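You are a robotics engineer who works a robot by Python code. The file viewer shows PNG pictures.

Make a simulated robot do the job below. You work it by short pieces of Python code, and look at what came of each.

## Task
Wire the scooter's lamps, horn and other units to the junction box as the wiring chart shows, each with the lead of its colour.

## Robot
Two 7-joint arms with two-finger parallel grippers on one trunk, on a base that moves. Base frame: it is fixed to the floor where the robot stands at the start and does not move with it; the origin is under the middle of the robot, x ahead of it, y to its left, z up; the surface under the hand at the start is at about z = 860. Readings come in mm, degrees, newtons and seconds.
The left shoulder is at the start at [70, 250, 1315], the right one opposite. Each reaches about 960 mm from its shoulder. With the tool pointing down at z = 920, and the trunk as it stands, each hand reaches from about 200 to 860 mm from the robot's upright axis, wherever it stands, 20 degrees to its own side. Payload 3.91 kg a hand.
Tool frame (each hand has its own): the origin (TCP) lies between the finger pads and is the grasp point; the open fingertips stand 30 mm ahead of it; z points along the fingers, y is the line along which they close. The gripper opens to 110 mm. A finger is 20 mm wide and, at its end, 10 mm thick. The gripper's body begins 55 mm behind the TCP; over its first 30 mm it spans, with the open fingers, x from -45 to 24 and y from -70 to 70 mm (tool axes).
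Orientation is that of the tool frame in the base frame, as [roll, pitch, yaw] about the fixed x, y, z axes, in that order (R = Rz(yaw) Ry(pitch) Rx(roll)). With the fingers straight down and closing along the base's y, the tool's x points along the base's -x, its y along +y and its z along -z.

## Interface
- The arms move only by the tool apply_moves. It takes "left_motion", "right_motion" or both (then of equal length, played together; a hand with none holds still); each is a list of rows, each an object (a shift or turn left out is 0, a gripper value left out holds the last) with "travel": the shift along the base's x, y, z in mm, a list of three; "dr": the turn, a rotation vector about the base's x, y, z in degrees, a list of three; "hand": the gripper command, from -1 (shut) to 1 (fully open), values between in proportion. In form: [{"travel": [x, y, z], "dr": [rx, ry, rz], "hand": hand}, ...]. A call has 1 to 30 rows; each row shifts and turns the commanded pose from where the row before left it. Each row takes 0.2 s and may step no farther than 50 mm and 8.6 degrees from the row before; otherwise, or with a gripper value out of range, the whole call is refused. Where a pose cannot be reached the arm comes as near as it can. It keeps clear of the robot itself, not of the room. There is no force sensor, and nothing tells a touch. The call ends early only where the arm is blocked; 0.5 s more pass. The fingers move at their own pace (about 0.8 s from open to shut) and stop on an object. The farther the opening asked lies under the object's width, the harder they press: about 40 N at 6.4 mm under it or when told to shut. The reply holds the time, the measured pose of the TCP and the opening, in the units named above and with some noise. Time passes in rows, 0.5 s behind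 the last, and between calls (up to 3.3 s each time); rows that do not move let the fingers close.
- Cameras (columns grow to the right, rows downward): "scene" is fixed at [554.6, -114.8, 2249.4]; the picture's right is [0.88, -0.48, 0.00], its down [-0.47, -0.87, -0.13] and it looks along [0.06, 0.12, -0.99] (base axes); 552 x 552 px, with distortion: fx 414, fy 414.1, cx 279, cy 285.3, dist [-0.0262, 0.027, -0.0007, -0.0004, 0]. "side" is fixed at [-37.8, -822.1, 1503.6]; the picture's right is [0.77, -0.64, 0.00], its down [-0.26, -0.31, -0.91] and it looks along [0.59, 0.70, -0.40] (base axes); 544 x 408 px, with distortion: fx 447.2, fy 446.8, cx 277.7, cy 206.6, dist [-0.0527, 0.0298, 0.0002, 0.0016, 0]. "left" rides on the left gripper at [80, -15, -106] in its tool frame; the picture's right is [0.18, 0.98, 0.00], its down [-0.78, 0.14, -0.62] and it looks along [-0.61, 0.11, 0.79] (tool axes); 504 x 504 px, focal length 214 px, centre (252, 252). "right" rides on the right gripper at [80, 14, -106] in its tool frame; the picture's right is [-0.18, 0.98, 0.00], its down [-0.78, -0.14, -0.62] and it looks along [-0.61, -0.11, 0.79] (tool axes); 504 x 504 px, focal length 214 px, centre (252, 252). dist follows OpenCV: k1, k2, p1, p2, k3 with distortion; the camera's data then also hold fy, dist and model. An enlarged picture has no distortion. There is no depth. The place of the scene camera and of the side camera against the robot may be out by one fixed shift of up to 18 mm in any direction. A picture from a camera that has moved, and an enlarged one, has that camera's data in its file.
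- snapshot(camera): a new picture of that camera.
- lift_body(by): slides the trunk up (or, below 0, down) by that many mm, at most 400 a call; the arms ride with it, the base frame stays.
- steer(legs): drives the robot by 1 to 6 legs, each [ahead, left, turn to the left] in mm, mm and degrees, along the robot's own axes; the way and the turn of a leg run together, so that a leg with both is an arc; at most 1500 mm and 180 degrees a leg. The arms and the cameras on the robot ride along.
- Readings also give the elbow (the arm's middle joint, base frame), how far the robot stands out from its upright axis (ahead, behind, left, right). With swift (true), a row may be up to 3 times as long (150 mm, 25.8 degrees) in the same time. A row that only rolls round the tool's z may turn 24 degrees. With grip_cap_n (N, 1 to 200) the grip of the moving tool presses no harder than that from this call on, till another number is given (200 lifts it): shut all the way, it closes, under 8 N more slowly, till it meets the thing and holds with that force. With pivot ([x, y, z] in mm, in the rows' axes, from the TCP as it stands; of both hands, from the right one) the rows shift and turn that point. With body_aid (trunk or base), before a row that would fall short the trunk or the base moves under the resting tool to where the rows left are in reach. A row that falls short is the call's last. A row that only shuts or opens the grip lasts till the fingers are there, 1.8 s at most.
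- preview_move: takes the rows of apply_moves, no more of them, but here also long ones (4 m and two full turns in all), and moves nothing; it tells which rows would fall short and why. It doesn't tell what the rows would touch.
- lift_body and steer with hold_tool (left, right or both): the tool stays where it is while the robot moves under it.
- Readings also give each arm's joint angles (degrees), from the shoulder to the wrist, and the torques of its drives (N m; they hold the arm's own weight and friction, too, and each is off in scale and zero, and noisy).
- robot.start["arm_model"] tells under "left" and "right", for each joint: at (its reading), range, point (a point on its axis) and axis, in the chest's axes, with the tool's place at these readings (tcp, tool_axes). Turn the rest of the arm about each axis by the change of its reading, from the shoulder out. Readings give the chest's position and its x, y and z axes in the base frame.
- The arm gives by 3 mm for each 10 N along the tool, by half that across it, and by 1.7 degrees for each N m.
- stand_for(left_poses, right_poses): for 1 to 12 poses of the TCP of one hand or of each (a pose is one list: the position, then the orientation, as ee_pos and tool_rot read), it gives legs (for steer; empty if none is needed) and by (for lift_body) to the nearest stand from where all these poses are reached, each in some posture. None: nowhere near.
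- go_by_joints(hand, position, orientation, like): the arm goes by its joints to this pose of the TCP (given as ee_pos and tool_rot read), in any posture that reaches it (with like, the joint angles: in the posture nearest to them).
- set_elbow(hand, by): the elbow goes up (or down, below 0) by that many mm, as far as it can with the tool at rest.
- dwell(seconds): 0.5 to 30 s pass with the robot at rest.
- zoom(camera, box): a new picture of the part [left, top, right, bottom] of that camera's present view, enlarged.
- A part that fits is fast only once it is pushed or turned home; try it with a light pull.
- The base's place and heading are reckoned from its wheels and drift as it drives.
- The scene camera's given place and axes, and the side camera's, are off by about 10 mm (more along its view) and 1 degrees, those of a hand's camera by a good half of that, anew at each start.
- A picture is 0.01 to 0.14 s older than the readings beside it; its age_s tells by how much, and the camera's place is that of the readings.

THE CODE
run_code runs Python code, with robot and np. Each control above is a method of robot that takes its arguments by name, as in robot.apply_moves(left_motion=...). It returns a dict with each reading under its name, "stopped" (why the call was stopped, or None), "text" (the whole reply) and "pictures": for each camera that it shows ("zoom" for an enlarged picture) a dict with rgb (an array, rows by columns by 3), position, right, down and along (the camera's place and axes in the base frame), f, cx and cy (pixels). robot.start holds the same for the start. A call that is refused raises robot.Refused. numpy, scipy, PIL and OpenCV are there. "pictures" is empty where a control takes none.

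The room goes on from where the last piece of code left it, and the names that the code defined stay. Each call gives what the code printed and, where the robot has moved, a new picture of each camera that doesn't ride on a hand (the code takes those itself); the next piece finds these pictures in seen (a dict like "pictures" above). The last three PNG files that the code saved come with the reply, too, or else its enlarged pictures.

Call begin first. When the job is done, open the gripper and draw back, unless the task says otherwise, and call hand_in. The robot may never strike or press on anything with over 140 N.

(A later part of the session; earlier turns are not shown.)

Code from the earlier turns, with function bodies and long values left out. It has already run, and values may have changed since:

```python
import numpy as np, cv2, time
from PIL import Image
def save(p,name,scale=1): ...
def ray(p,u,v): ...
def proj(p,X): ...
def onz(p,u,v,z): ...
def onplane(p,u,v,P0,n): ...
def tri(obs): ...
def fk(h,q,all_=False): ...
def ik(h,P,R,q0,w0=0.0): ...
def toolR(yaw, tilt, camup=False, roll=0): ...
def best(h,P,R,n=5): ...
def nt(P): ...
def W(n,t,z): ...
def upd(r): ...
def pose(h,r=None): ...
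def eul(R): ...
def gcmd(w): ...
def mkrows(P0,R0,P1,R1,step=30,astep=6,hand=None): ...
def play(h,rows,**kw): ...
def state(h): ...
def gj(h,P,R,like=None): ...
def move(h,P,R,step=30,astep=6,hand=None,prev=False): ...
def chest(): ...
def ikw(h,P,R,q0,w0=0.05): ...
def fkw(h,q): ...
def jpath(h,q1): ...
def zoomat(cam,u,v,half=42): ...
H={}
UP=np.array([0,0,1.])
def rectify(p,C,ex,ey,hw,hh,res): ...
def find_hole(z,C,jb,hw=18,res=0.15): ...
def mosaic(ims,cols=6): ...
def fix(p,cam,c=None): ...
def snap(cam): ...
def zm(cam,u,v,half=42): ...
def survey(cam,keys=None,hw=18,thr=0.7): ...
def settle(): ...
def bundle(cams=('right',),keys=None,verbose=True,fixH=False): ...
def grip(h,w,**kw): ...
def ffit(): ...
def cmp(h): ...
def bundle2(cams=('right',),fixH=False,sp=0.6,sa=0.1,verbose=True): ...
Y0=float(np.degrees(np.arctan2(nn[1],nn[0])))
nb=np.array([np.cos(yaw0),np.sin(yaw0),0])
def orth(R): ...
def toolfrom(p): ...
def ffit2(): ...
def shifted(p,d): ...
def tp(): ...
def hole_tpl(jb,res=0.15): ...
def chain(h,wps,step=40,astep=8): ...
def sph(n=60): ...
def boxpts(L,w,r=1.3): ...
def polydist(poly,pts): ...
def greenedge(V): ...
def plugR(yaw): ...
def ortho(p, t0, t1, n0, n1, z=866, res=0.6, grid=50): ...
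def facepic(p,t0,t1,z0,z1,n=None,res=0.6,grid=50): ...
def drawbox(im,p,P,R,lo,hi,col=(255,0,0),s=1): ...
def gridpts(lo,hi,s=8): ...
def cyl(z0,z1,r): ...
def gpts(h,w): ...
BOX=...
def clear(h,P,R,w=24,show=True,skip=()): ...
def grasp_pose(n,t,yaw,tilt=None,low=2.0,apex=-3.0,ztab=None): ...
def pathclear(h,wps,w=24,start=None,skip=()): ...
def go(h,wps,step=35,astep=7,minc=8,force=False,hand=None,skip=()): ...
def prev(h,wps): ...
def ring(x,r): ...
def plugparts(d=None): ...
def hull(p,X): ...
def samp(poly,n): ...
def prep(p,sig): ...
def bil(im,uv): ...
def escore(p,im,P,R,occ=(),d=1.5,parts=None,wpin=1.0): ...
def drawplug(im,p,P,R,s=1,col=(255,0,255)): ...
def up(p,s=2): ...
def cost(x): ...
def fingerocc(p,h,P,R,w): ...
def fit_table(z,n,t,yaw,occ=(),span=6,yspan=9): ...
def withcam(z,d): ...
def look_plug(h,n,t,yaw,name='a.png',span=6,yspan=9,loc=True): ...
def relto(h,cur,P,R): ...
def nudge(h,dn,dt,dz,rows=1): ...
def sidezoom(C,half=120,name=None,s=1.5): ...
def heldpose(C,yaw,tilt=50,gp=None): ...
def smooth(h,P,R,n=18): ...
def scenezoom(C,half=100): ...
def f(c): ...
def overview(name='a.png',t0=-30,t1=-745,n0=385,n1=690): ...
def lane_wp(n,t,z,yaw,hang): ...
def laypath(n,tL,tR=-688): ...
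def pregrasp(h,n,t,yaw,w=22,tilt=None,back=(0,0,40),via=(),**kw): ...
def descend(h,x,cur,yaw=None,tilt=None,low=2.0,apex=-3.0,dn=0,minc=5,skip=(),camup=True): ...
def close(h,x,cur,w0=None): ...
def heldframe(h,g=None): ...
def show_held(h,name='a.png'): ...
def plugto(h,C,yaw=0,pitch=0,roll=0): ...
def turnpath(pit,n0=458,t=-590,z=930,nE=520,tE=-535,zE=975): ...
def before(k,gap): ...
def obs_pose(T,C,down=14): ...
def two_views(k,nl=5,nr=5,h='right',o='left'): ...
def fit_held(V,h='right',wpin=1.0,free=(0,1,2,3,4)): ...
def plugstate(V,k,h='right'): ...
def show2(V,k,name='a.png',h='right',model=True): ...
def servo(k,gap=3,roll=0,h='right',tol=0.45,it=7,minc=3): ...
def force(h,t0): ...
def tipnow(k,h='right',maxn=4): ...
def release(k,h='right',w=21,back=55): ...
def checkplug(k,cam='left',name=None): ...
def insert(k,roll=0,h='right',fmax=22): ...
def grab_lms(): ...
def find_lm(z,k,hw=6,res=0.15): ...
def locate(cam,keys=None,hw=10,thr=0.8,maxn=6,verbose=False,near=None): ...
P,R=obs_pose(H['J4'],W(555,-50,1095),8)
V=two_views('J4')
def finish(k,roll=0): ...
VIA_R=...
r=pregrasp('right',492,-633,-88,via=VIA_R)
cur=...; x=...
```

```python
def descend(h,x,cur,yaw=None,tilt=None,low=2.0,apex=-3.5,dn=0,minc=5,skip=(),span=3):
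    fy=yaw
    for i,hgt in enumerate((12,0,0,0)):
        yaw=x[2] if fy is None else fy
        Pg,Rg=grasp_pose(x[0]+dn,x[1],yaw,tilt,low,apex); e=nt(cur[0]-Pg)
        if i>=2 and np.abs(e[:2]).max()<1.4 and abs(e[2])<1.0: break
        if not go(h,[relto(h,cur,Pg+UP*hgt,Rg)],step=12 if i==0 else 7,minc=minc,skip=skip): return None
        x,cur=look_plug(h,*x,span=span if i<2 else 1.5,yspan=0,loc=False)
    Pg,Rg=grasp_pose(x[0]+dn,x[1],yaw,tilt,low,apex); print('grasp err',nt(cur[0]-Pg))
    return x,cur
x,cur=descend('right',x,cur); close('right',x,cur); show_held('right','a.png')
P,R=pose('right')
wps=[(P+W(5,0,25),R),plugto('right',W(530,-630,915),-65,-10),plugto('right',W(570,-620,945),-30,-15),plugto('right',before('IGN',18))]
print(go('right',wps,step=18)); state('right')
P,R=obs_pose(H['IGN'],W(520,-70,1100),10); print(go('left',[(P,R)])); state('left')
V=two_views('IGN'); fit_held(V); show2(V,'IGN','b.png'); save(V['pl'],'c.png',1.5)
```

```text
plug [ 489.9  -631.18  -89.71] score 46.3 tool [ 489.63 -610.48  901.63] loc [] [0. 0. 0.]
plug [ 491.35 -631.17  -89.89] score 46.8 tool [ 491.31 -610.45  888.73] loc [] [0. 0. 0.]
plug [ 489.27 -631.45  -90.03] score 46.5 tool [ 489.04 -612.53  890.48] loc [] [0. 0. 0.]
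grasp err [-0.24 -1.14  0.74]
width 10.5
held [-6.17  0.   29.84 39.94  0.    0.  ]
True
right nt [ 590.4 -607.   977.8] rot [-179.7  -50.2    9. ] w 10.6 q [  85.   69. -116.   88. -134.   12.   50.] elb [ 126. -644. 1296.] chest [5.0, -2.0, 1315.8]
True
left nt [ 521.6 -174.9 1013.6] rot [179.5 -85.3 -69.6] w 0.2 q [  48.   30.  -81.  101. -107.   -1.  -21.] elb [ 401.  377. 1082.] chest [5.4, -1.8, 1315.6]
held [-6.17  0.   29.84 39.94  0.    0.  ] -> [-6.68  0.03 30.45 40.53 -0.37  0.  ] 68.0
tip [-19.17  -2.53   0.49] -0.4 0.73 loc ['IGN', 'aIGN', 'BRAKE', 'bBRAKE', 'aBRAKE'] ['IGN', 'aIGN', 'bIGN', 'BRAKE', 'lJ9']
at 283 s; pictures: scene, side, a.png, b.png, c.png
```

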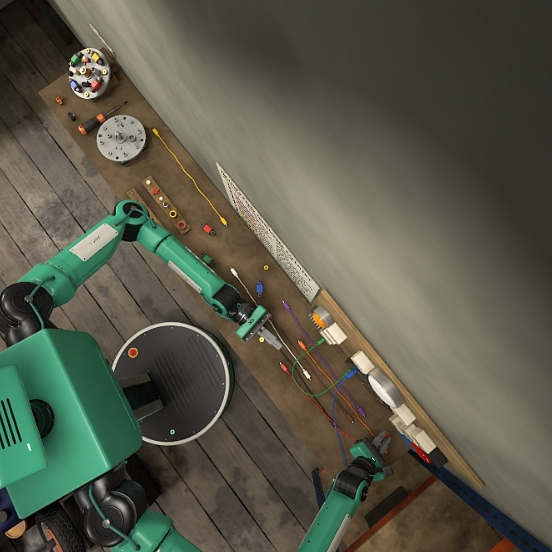

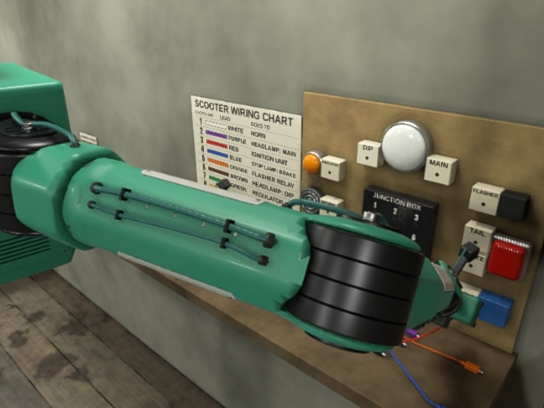

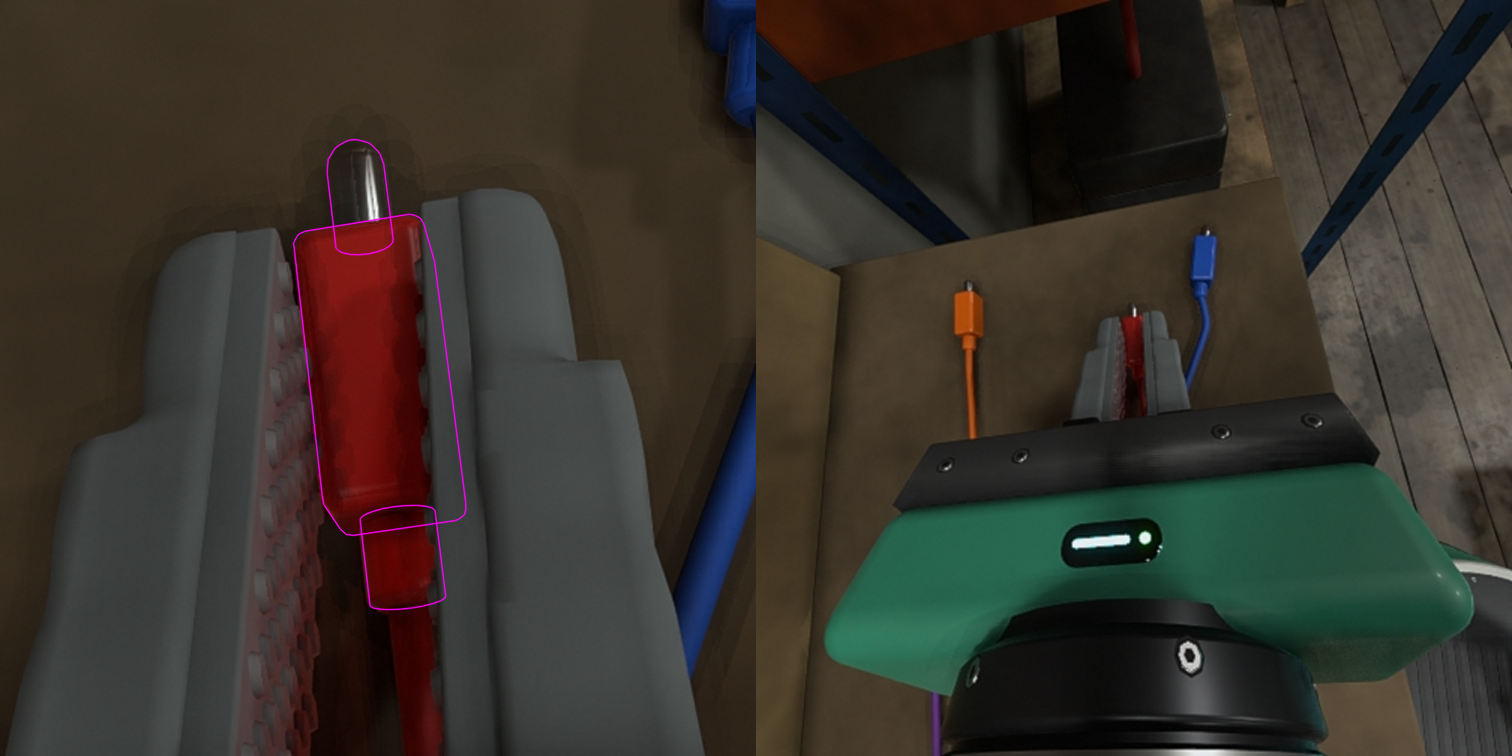

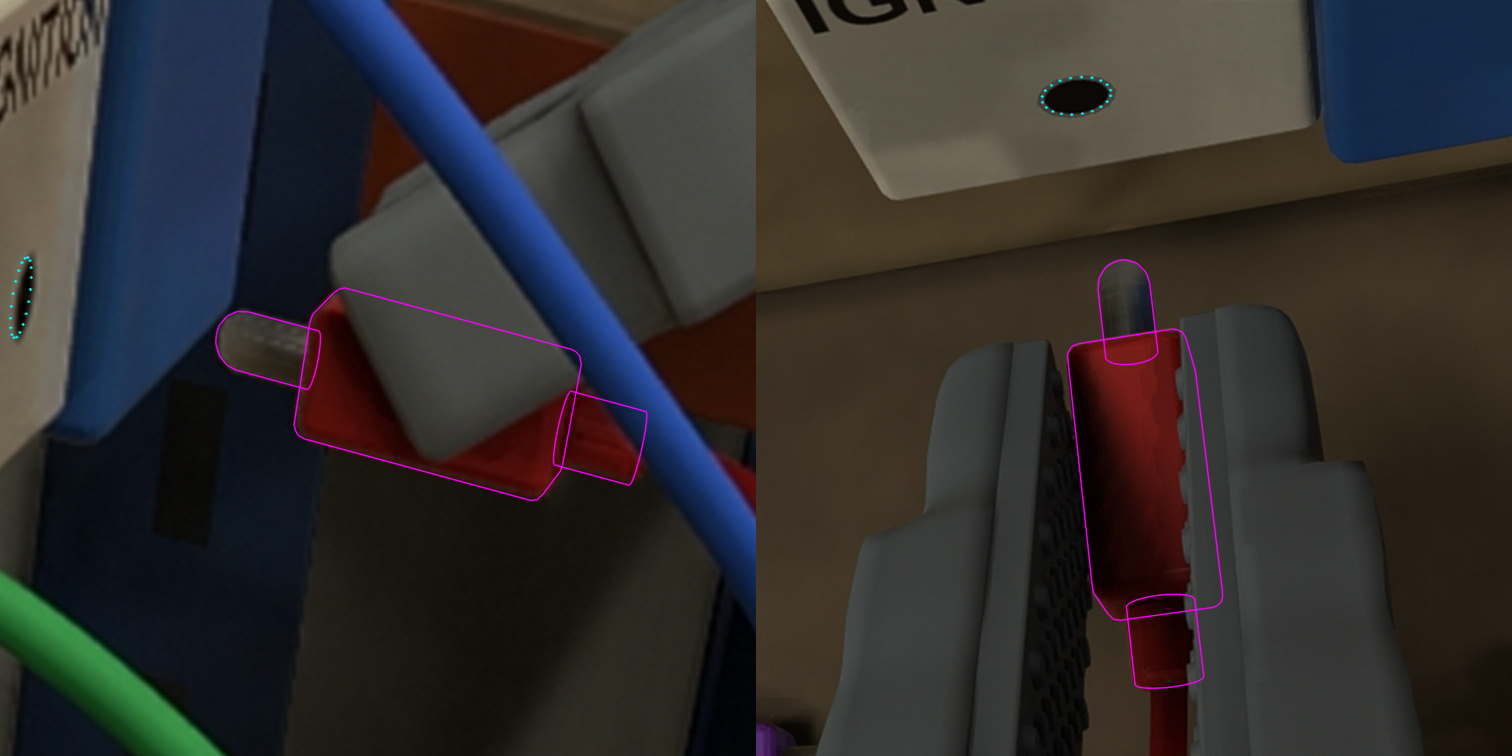

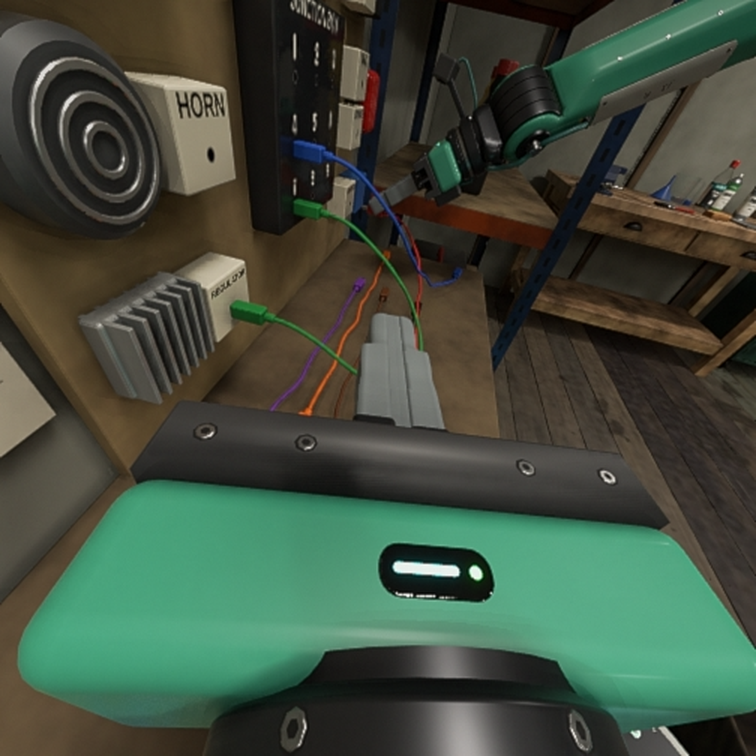

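```python
finish('IGN'); overview('c.png')
```

```text
servo [-19.25  -2.5    0.58] -0.44 0.75 ['IGN', 'aIGN', 'bIGN', 'BRAKE']
  servo [-3.02  0.34 -0.54] 0.05 0.02 ['IGN', 'aIGN', 'bIGN', 'BRAKE']
  near [-0.88  0.13 -1.31] ['IGN', 'aIGN', 'bIGN', 'BRAKE']
  near [-0.4   0.1   0.55] ['IGN', 'aIGN', 'bIGN', 'BRAKE']
  push [0.85 0.04 0.09] -0.0 -0.0 F [1.4 1.7 0.4] 4
  push [ 2.5   0.14 -0.  ] -0.1 -0.2 F [1.9 2.2 1.6] 4
  push [3.77 0.03 0.08] -0.1 -0.2 F [ 6.7  0.5 -2.1] 4
  push [4.45 0.01 0.04] -0.2 -0.4 F [ 7.9  0.3 -0. ] 4
  push [7.7  0.04 0.02] 0.1 -0.6 F [12.4 -1.  -1.4] 4
  push [9.61 0.02 0.09] -0.1 -0.4 F [15.4 -1.3 -3.3] 4
  home [9.61 0.02 0.11] F [17.8 -2.3 -3.5]
  pull [9.63 0.03 0.11] F [-5.6  1.   2.8] back 10.100000000000001
  rest F [-0.8  0.5  1. ]
OK True
tip [9.62 0.02 0.08] 0.11 0.13 loc ['BRAKE', 'bBRAKE', 'aBRAKE', 'J9', 'lJ9'] ['aIGN', 'bIGN', 'BRAKE', 'bBRAKE', 'aBRAKE']
at 294 s; pictures: scene, side, a.png, b.png, c.png
```

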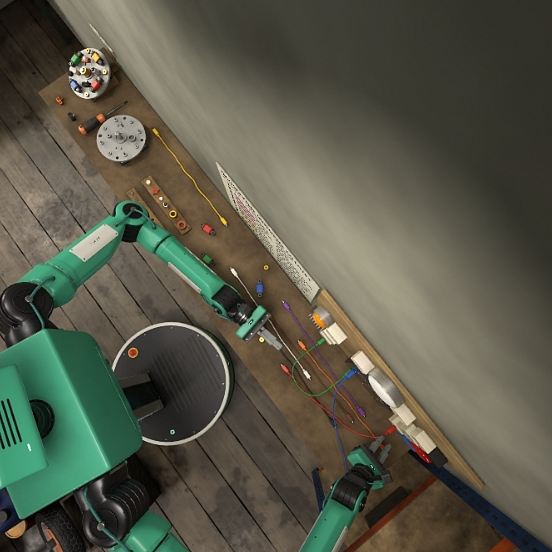

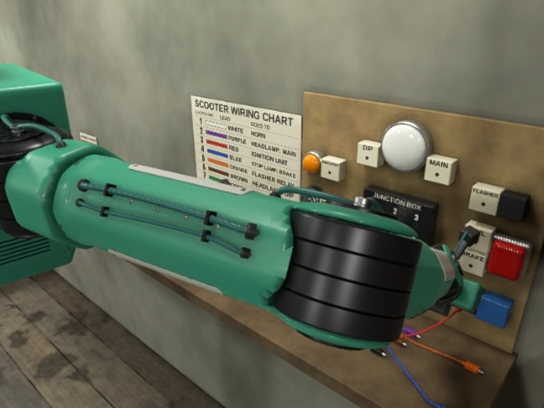

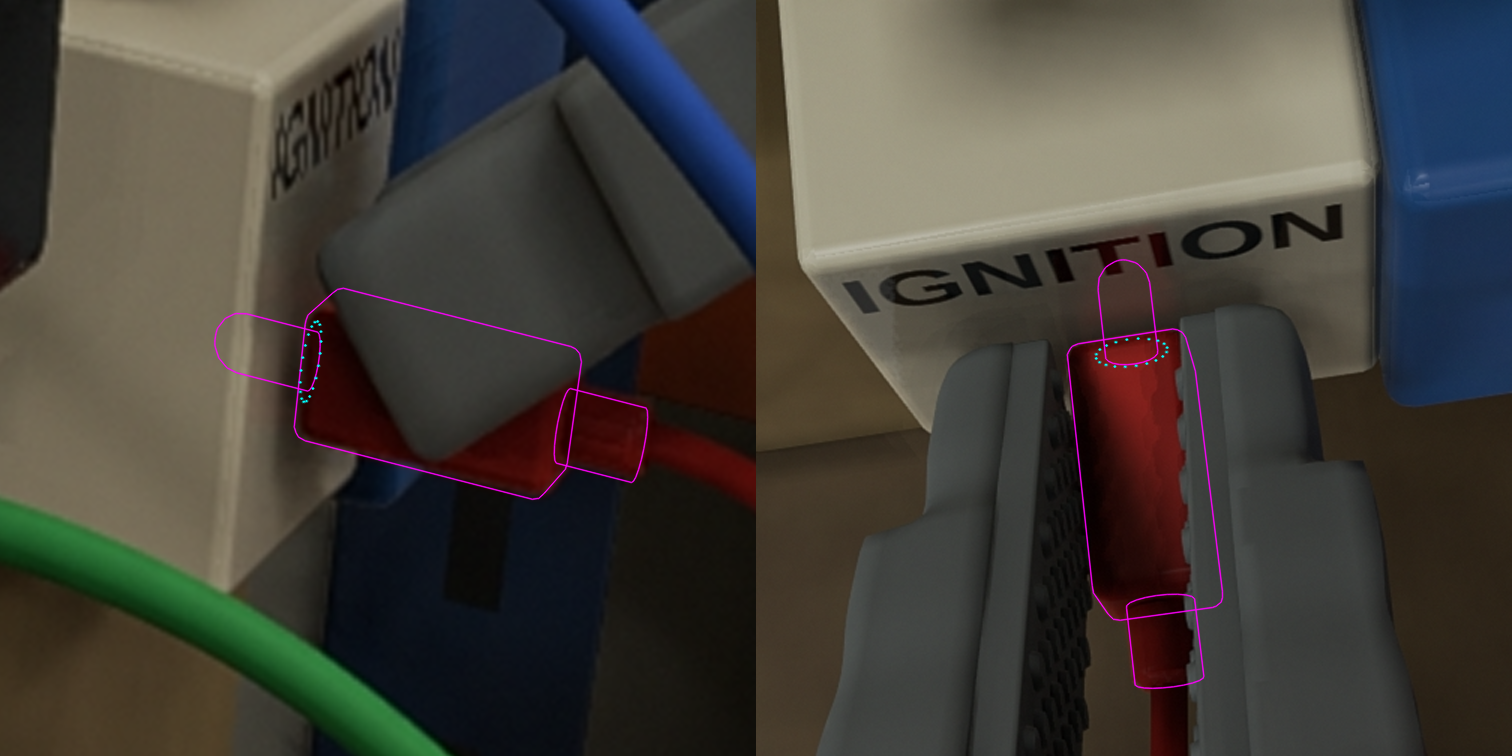

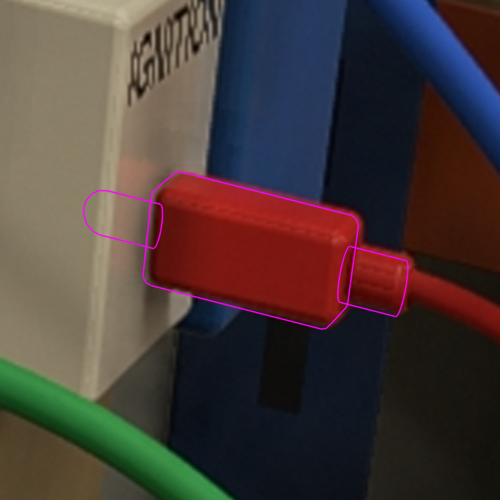

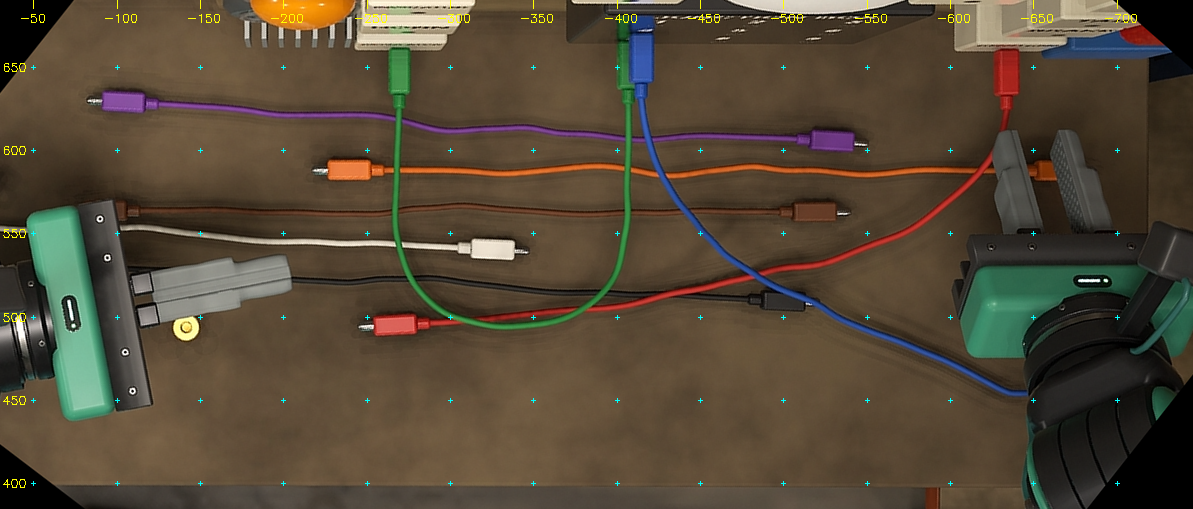

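```python
r=pregrasp('right',448,-671,-100,via=[(W(500,-630,1020),toolR(Y0-35,35,True)),(W(460,-640,980),toolR(Y0-80,42,True))])
if r: x,cur=r
```

```text
right nt [ 455.5 -641.9  927.6] rot [180.  -49.9 -91. ] w 21.6 q [  79.   58. -115.   90. -135.   91.  139.] elb [ 194. -617. 1262.] chest [5.5, -1.8, 1314.5]
plug [ 448.48 -671.15 -101.72] score 47.7 tool [ 454.9  -642.71  929.64] loc [] [0. 0. 0.]
at 297 s; pictures: scene, side, a.png
```

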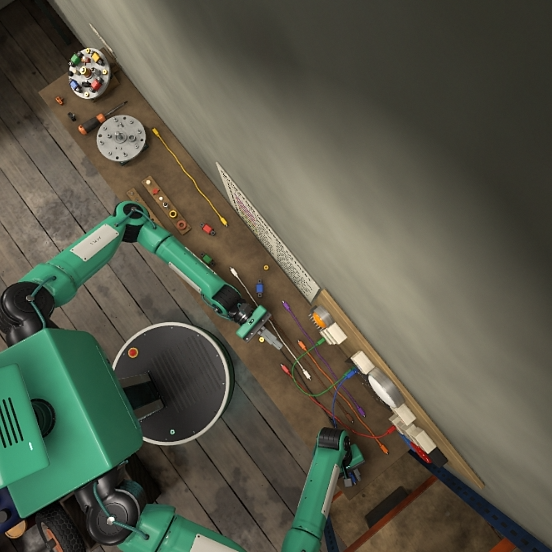

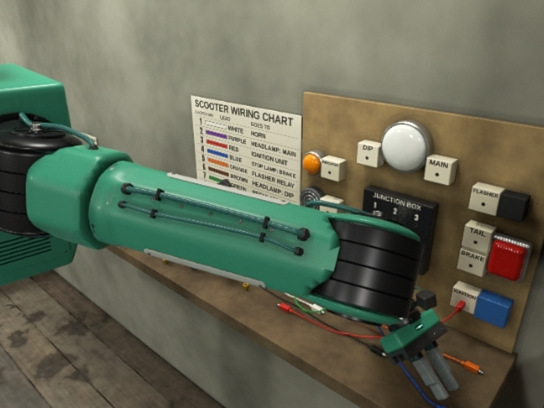

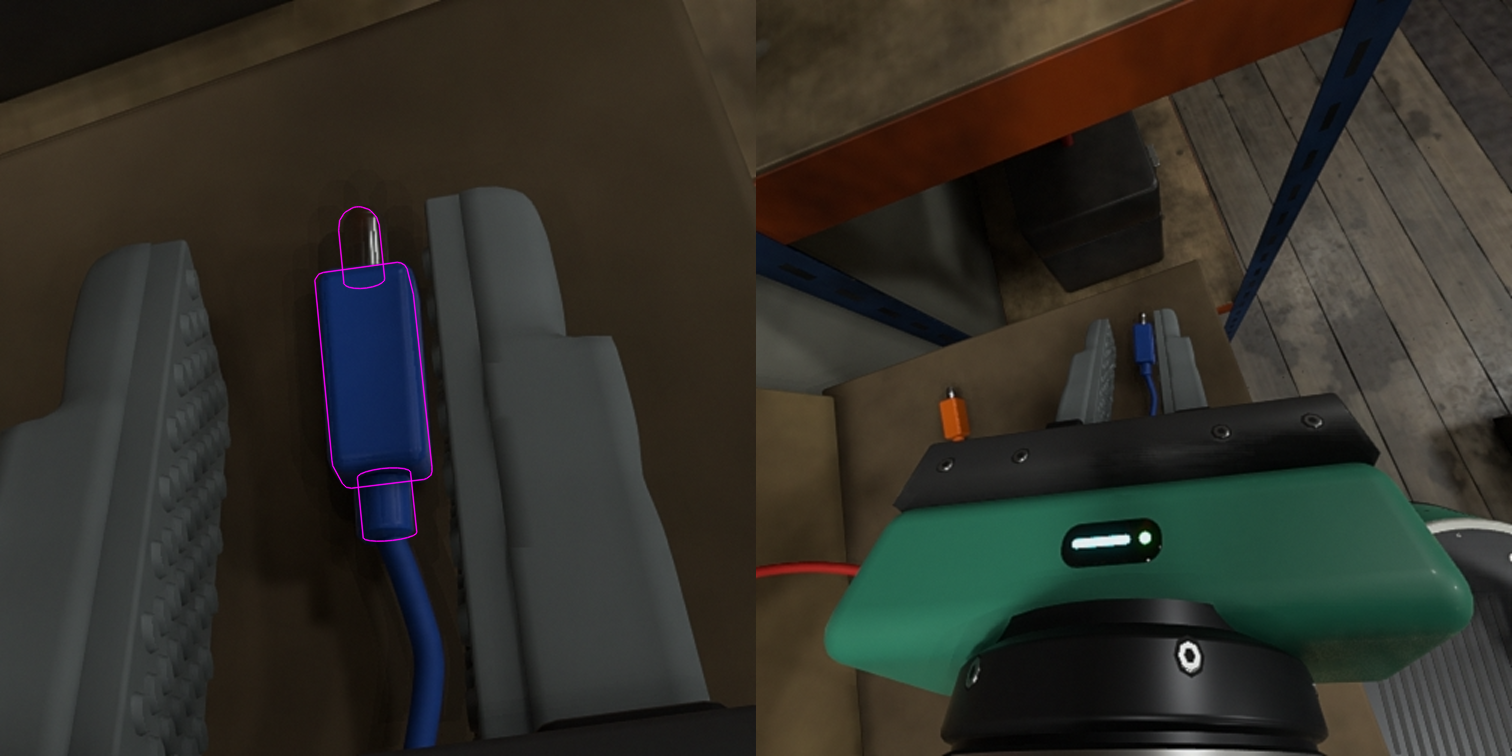

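```python
def span(k,P,R,h='right'):
    g,Rp=heldframe(h); c=P+R@g-R@Rp[:,0]*45; return round(float(np.linalg.norm(c-(H[k]-nb*58)))+50)
x,cur=descend('right',x,cur,apex=-4.0,span=4.5); close('right',x,cur); show_held('right','a.png')
P,R=pose('right')
wps=[(P+W(3,10,25),R),plugto('right',W(475,-640,950),-70,-12),plugto('right',W(540,-625,1020),-30,-16),plugto('right',before('BRAKE',18))]
print([span('J4',*w) for w in [(P,R)]+wps])
print(go('right',wps,step=18)); state('right')
P,R=obs_pose(H['BRAKE'],W(530,-70,1140),10); print(go('left',[(P,R)])); state('left')
V=two_views('BRAKE'); fit_held(V); show2(V,'BRAKE','b.png'); save(V['pl'],'c.png',1.5)
```

```text
plug [ 449.84 -670.27 -103.67] score 47.4 tool [ 452.5  -650.95  902.39] loc [] [0. 0. 0.]
plug [ 448.43 -670.73 -103.57] score 45.8 tool [ 452.66 -650.07  890.7 ] loc [] [0. 0. 0.]
grasp err [-0.59  0.68  0.95]
width 10.6
held [-4.85  0.   31.64 40.12  0.    0.  ]
[378, 356, 314, 284, 270]
True
right nt [ 592.2 -606.7 1067.2] rot [-179.5  -49.8    8.6] w 10.6 q [  94.   74. -114.   94. -113.   22.   29.] elb [  97. -654. 1319.] chest [4.6, -0.9, 1318.1]
True
left nt [ 530.5 -180.  1060.3] rot [121.5 -89.8 -12.3] w 0.2 q [  52.   30.  -82.  102. -113.   -5.  -11.] elb [ 418.  368. 1102.] chest [5.1, -1.1, 1317.9]
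held [-4.85  0.   31.64 40.12  0.    0.  ] -> [-4.28  0.09 30.91 40.22 -0.16  0.  ] 77.8
tip [-16.67  -3.01   1.63] -0.35 -0.06 loc ['BRAKE', 'aBRAKE', 'bBRAKE', 'TAIL', 'bTAIL'] ['BRAKE', 'aBRAKE', 'bBRAKE', 'TAIL', 'bTAIL']
at 307 s; pictures: scene, side, a.png, b.png, c.png
```

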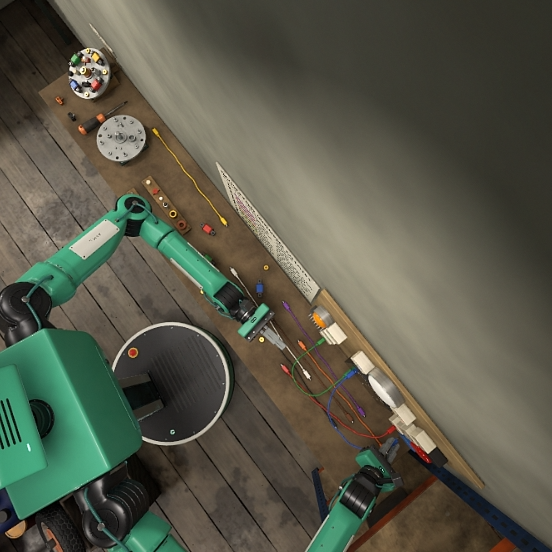

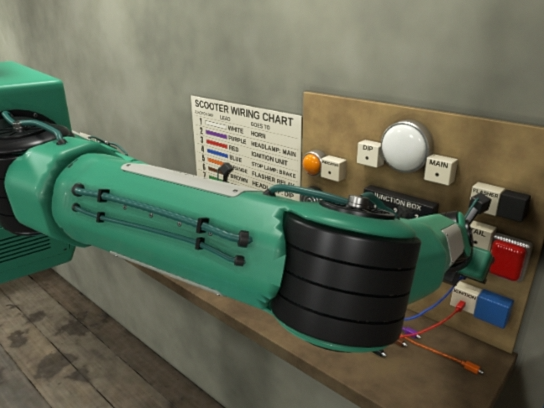

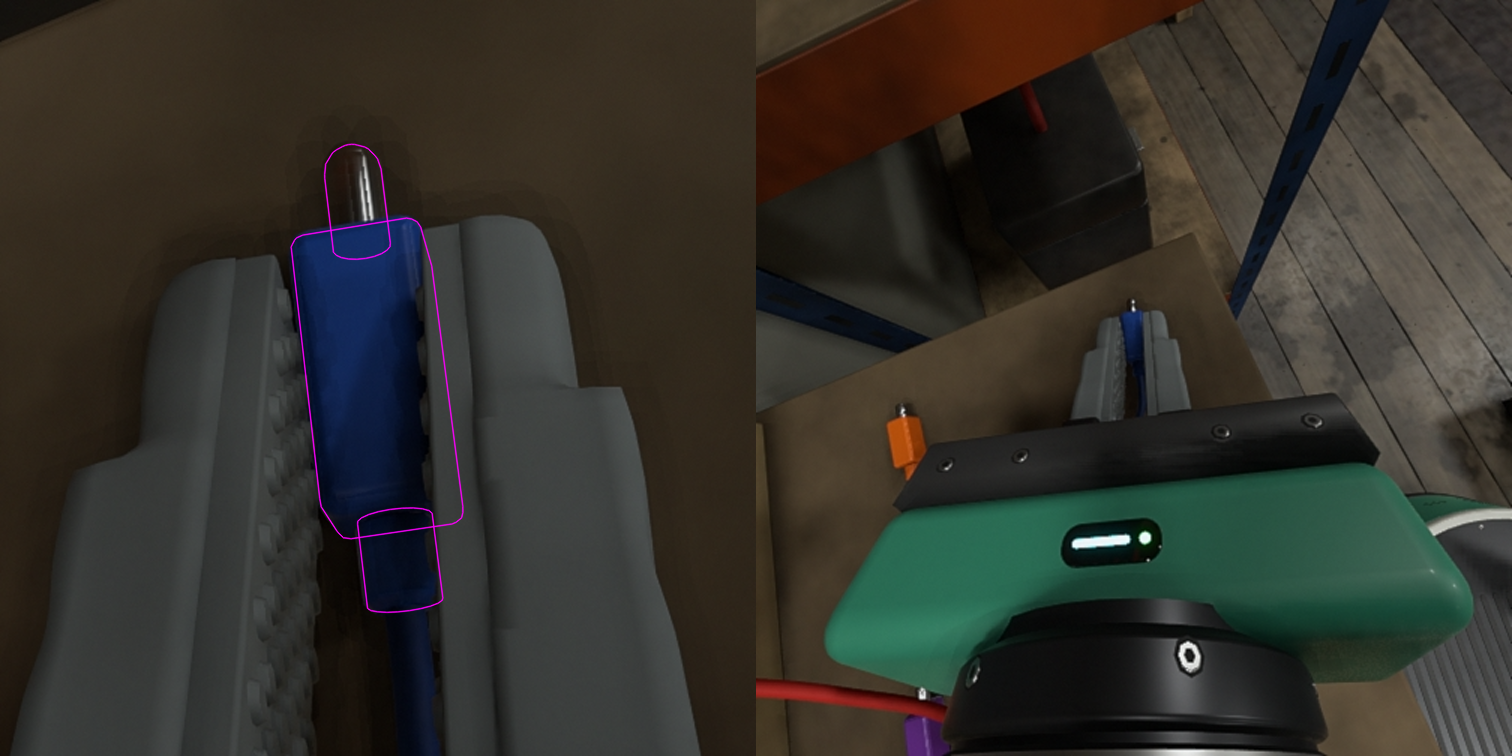

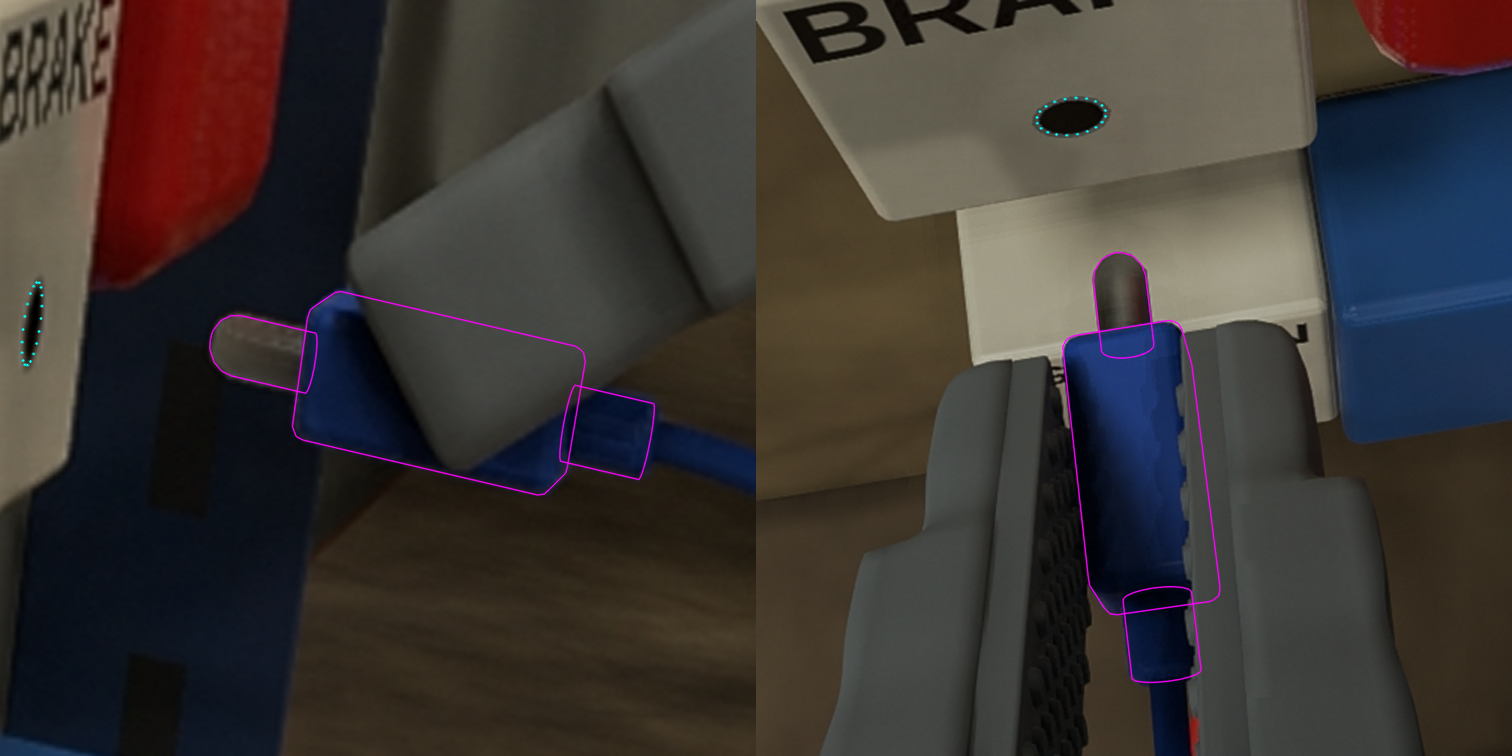

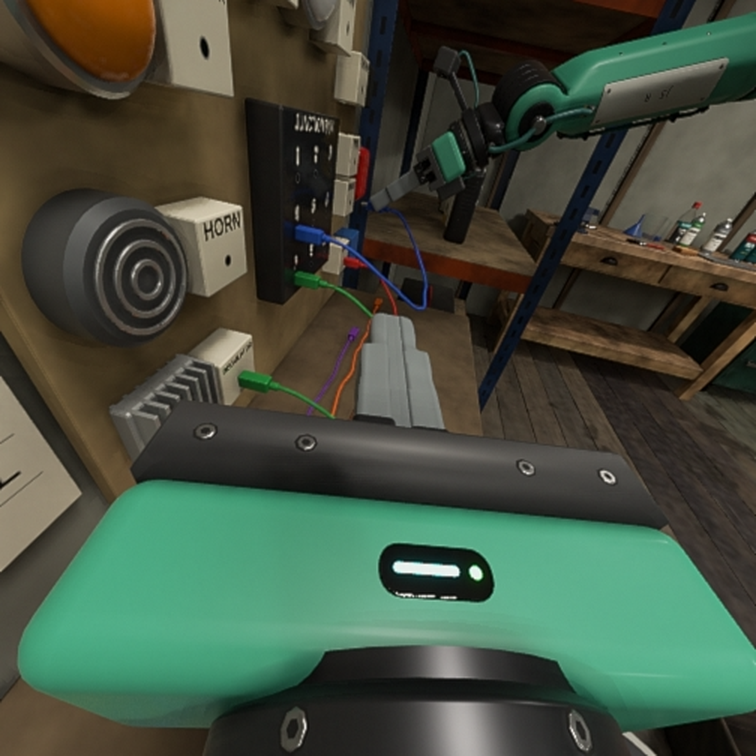

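```python
finish('BRAKE'); overview('c.png')
```

```text
servo [-17.07  -3.1    2.25] -0.34 -0.07 ['BRAKE', 'aBRAKE', 'bBRAKE', 'TAIL']
  servo [-5.25  0.22  1.09] -0.49 -0.14 ['BRAKE', 'aBRAKE', 'bBRAKE', 'TAIL']
  servo [-3.32 -0.45 -0.69] -0.5 -0.08 ['BRAKE', 'aBRAKE', 'bBRAKE', 'TAIL']
  near [-1.69 -0.33  0.3 ] ['BRAKE', 'aBRAKE', 'bBRAKE', 'TAIL']
  near [ 0.37 -0.06  0.38] ['aBRAKE', 'bBRAKE', 'TAIL', 'bTAIL']
  push [ 1.57 -0.04  0.37] -0.3 -0.1 F [ 4.2 -1.9 -2.3] 4
  push [ 2.8  -0.1   0.21] -0.3 -0.1 F [ 6.  -1.8 -2.8] 4
  push [ 3.86 -0.1   0.28] -0.3 -0.2 F [ 7.5 -2.9 -2.1] 4
  push [ 5.31 -0.13  0.06] -0.4 -0.4 F [ 9.3 -2.3 -1.2] 4
  push [ 9.47 -0.1   0.38] -0.2 -0.3 F [ 9.  -1.4 -2.1] 4
  home [ 9.74 -0.11 -0.21] F [16.5 -2.1 -2.7]
  pull [ 9.6  -0.17  0.12] F [-5.3  1.8  3. ] back 7.6
  rest F [0.5 1.  1.1]
OK True
tip [ 9.39 -0.19  0.42] -0.38 -0.01 loc ['aBRAKE', 'bBRAKE', 'TAIL', 'bTAIL', 'aTAIL'] ['aBRAKE', 'bBRAKE', 'TAIL', 'bTAIL', 'aTAIL']
at 317 s; pictures: scene, side, a.png, b.png, c.png
```

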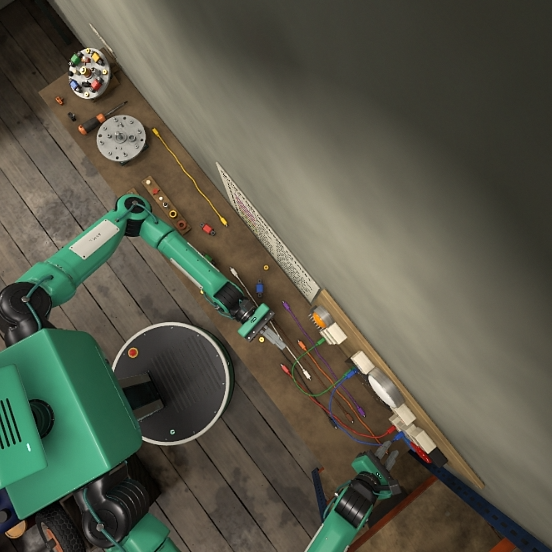

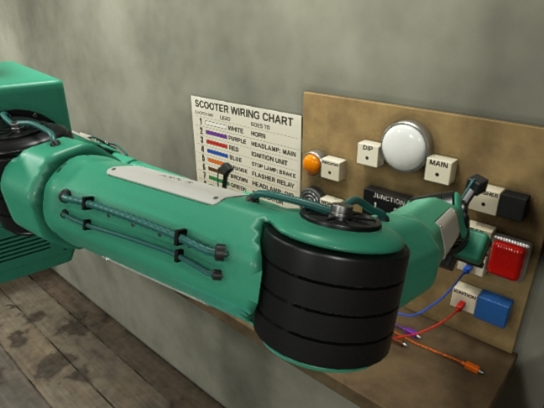

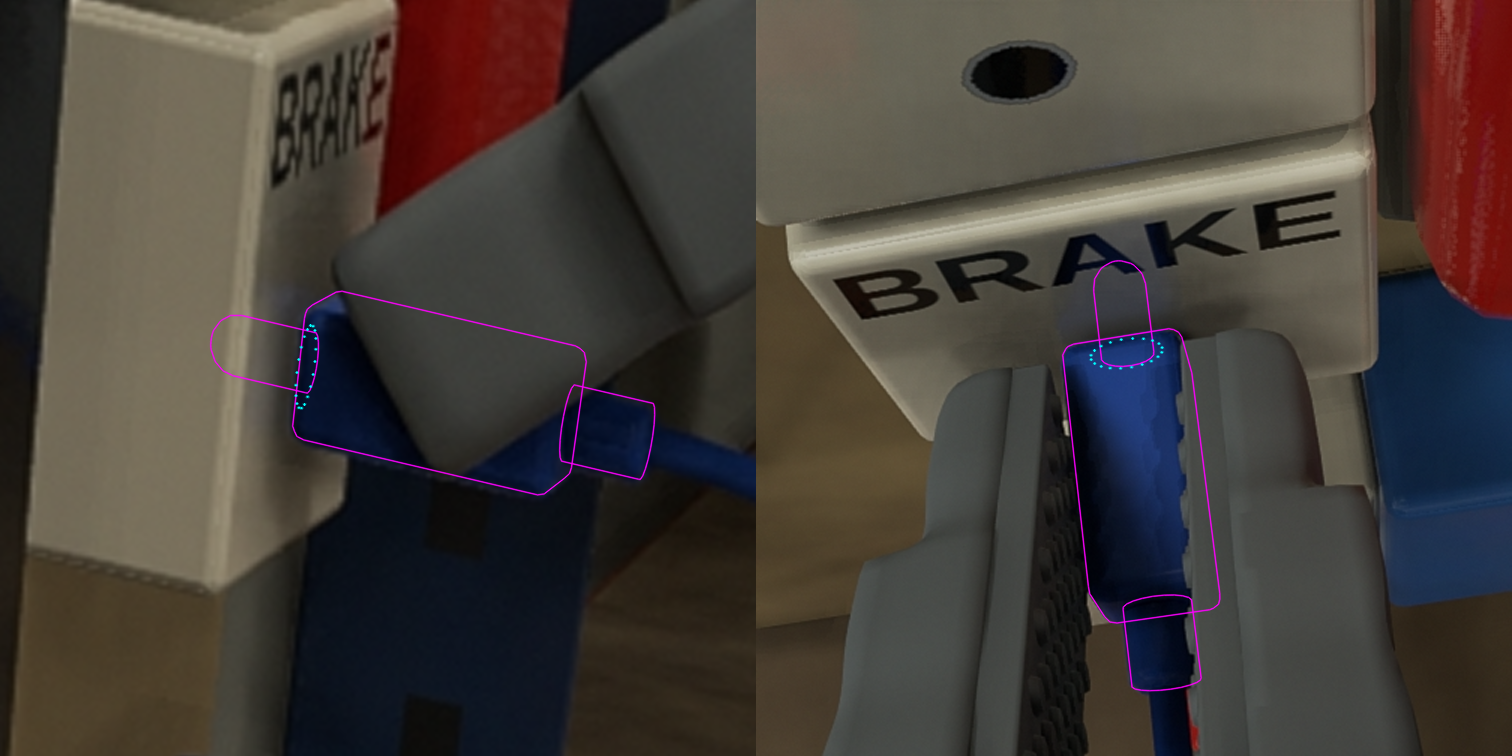

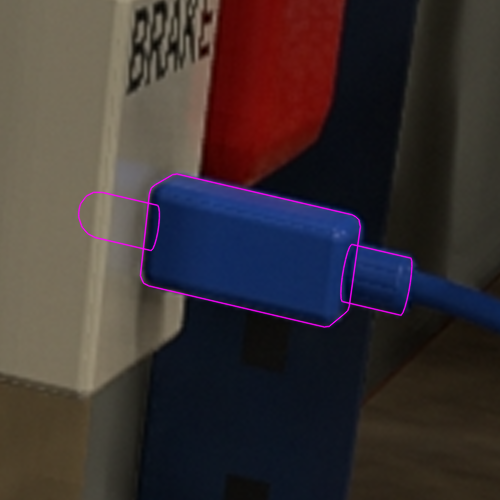

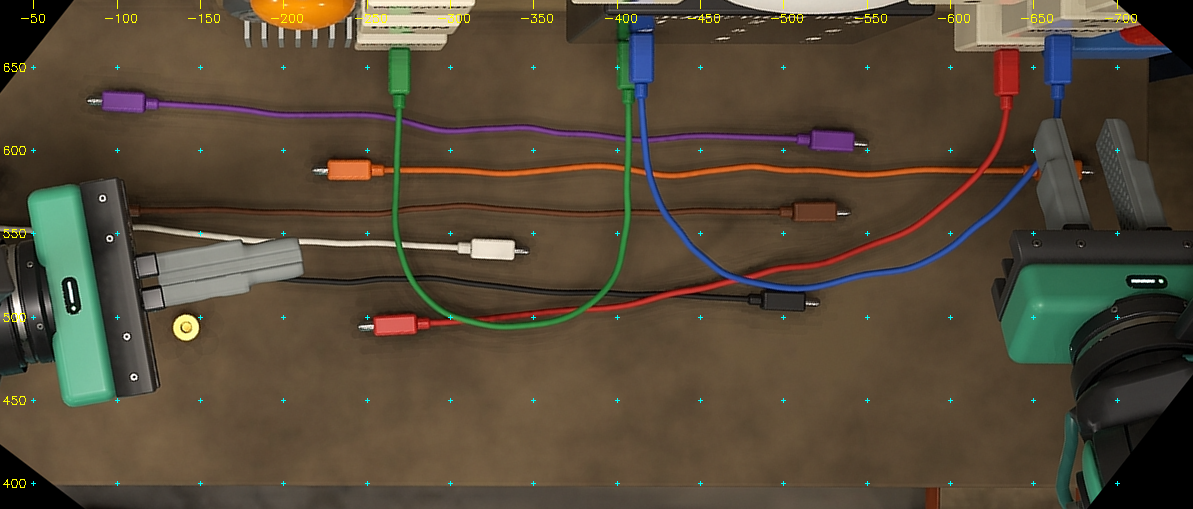

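```python
PARK=(W(300,-600,1030),toolR(Y0,15,True))
print(go('right',[(W(470,-610,1110),toolR(Y0,45,True)),PARK])); state('right')
print(go('left',[(W(500,50,1120),toolR(Y0-75,70,True)),(W(520,330,1080),toolR(Y0-60,35,True))])); state('left')
p=snap('left'); save(p,'b.png',2)
a=scenezoom(W(540,500,866),95); Image.fromarray(ortho(a,850,50,385,720,res=0.6)).save('a.png')
```

```text
True
right nt [ 300.  -601.8 1031.5] rot [-179.9  -15.4    9.1] w 21.0 q [  97.  104. -113.  120. -102.   62.    9.] elb [-114. -632. 1301.] chest [3.1, -2.1, 1320.2]
err [-1.1  4.2  3.2]
True
left nt [ 518.9  334.2 1083.2] rot [179.9 -35.  -50.9] w 0.2 q [ 52.  94. -68. 122. -77.  44. -32.] elb [ 164.  632. 1334.] chest [3.0, -0.8, 1319.7]
at 325 s; pictures: scene, side, b.png, a.png
```

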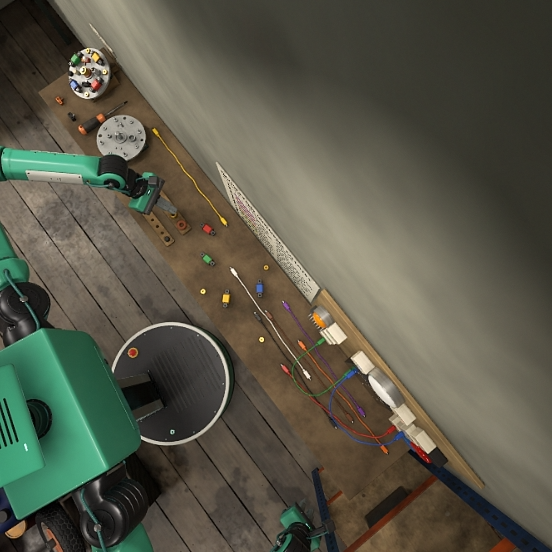

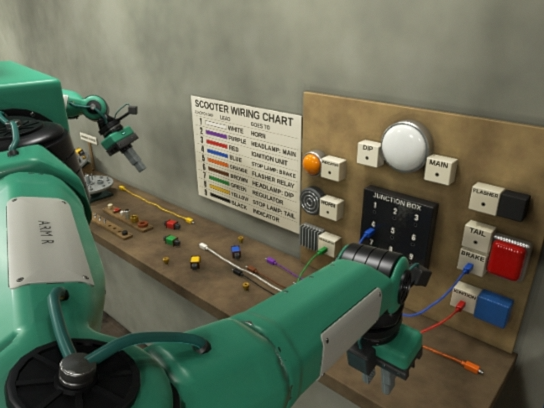

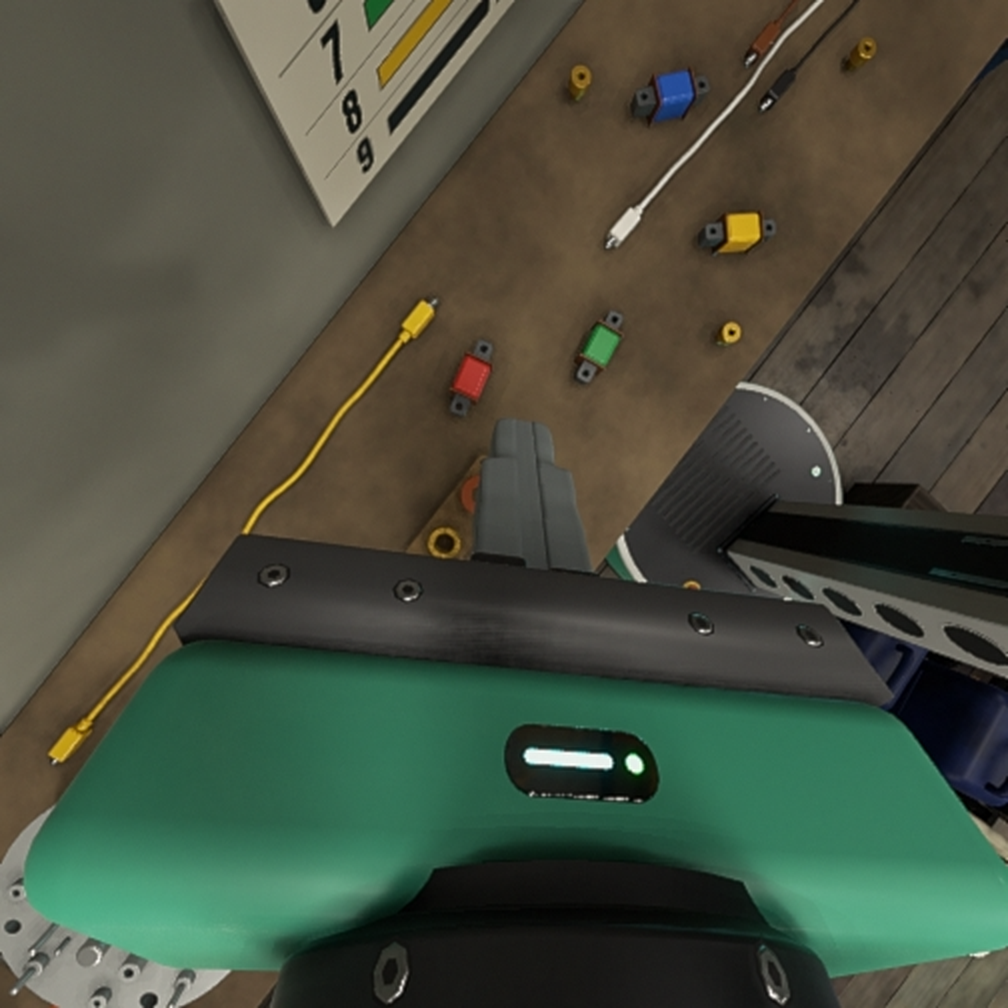

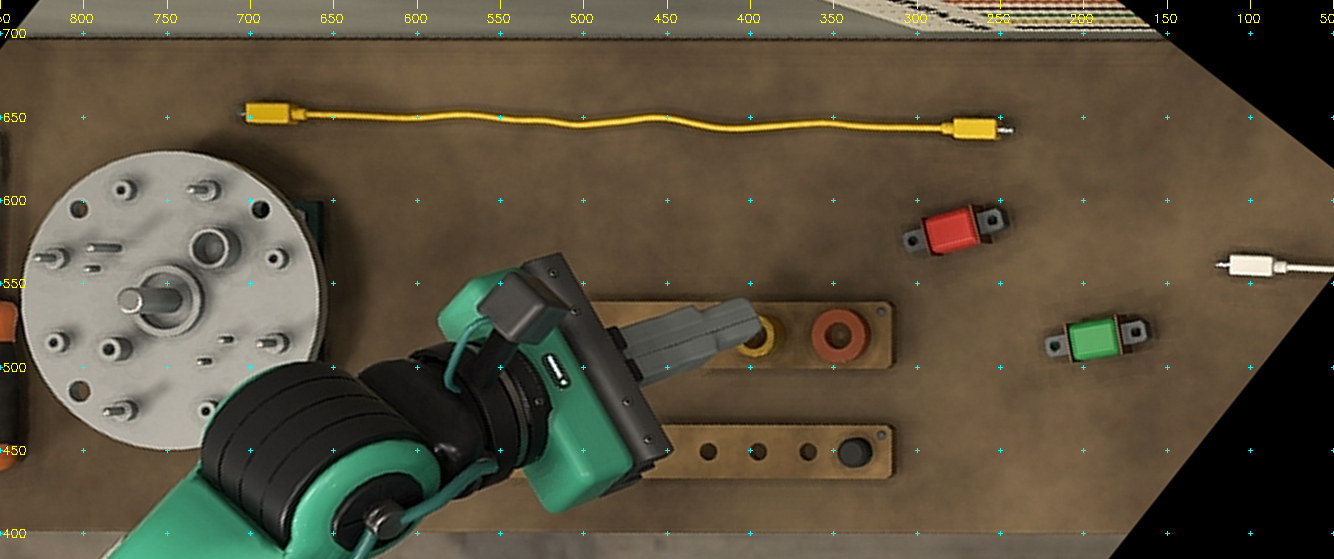

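```python
BOX.update(trR=((562,243,860),(602,310,894)),trG=((497,158,860),(535,225,894)),plates=((430,310,860),(542,600,900)),fixt=((445,650,860),(635,840,990)),wall=((694,-2000,0),(900,2000,2500)),spacer=((485,-152,860),(505,-131,880)))
Pg,Rg=grasp_pose(641,265,-55,35); clear('left',Pg,Rg,44)
pre=Pg+W(-12,8,45)
print(go('left',[(pre,Rg)],hand=gcmd(44))); state('left')
x,cur=look_plug('left',643,265,-91,loc=False)
```

```text
clear {'fing': (-4.4, 'trR'), 'body': (16.7, 'trR'), 'wrist': (52.9, 'wall'), 'cam': (15.7, 'wall')}
True
left nt [621.2 280.6 938.4] rot [-179.9  -34.9  -45.8] w 44.5 q [ 52.  71. -77. 102. -94.  36. -22.] elb [ 286.  584. 1230.] chest [3.5, -0.5, 1317.3]
plug [639.89 263.63 -90.81] score 61.3 tool [622.16 279.83 938.2 ] loc [] [0. 0. 0.]
at 326 s; pictures: scene, side, a.png
```

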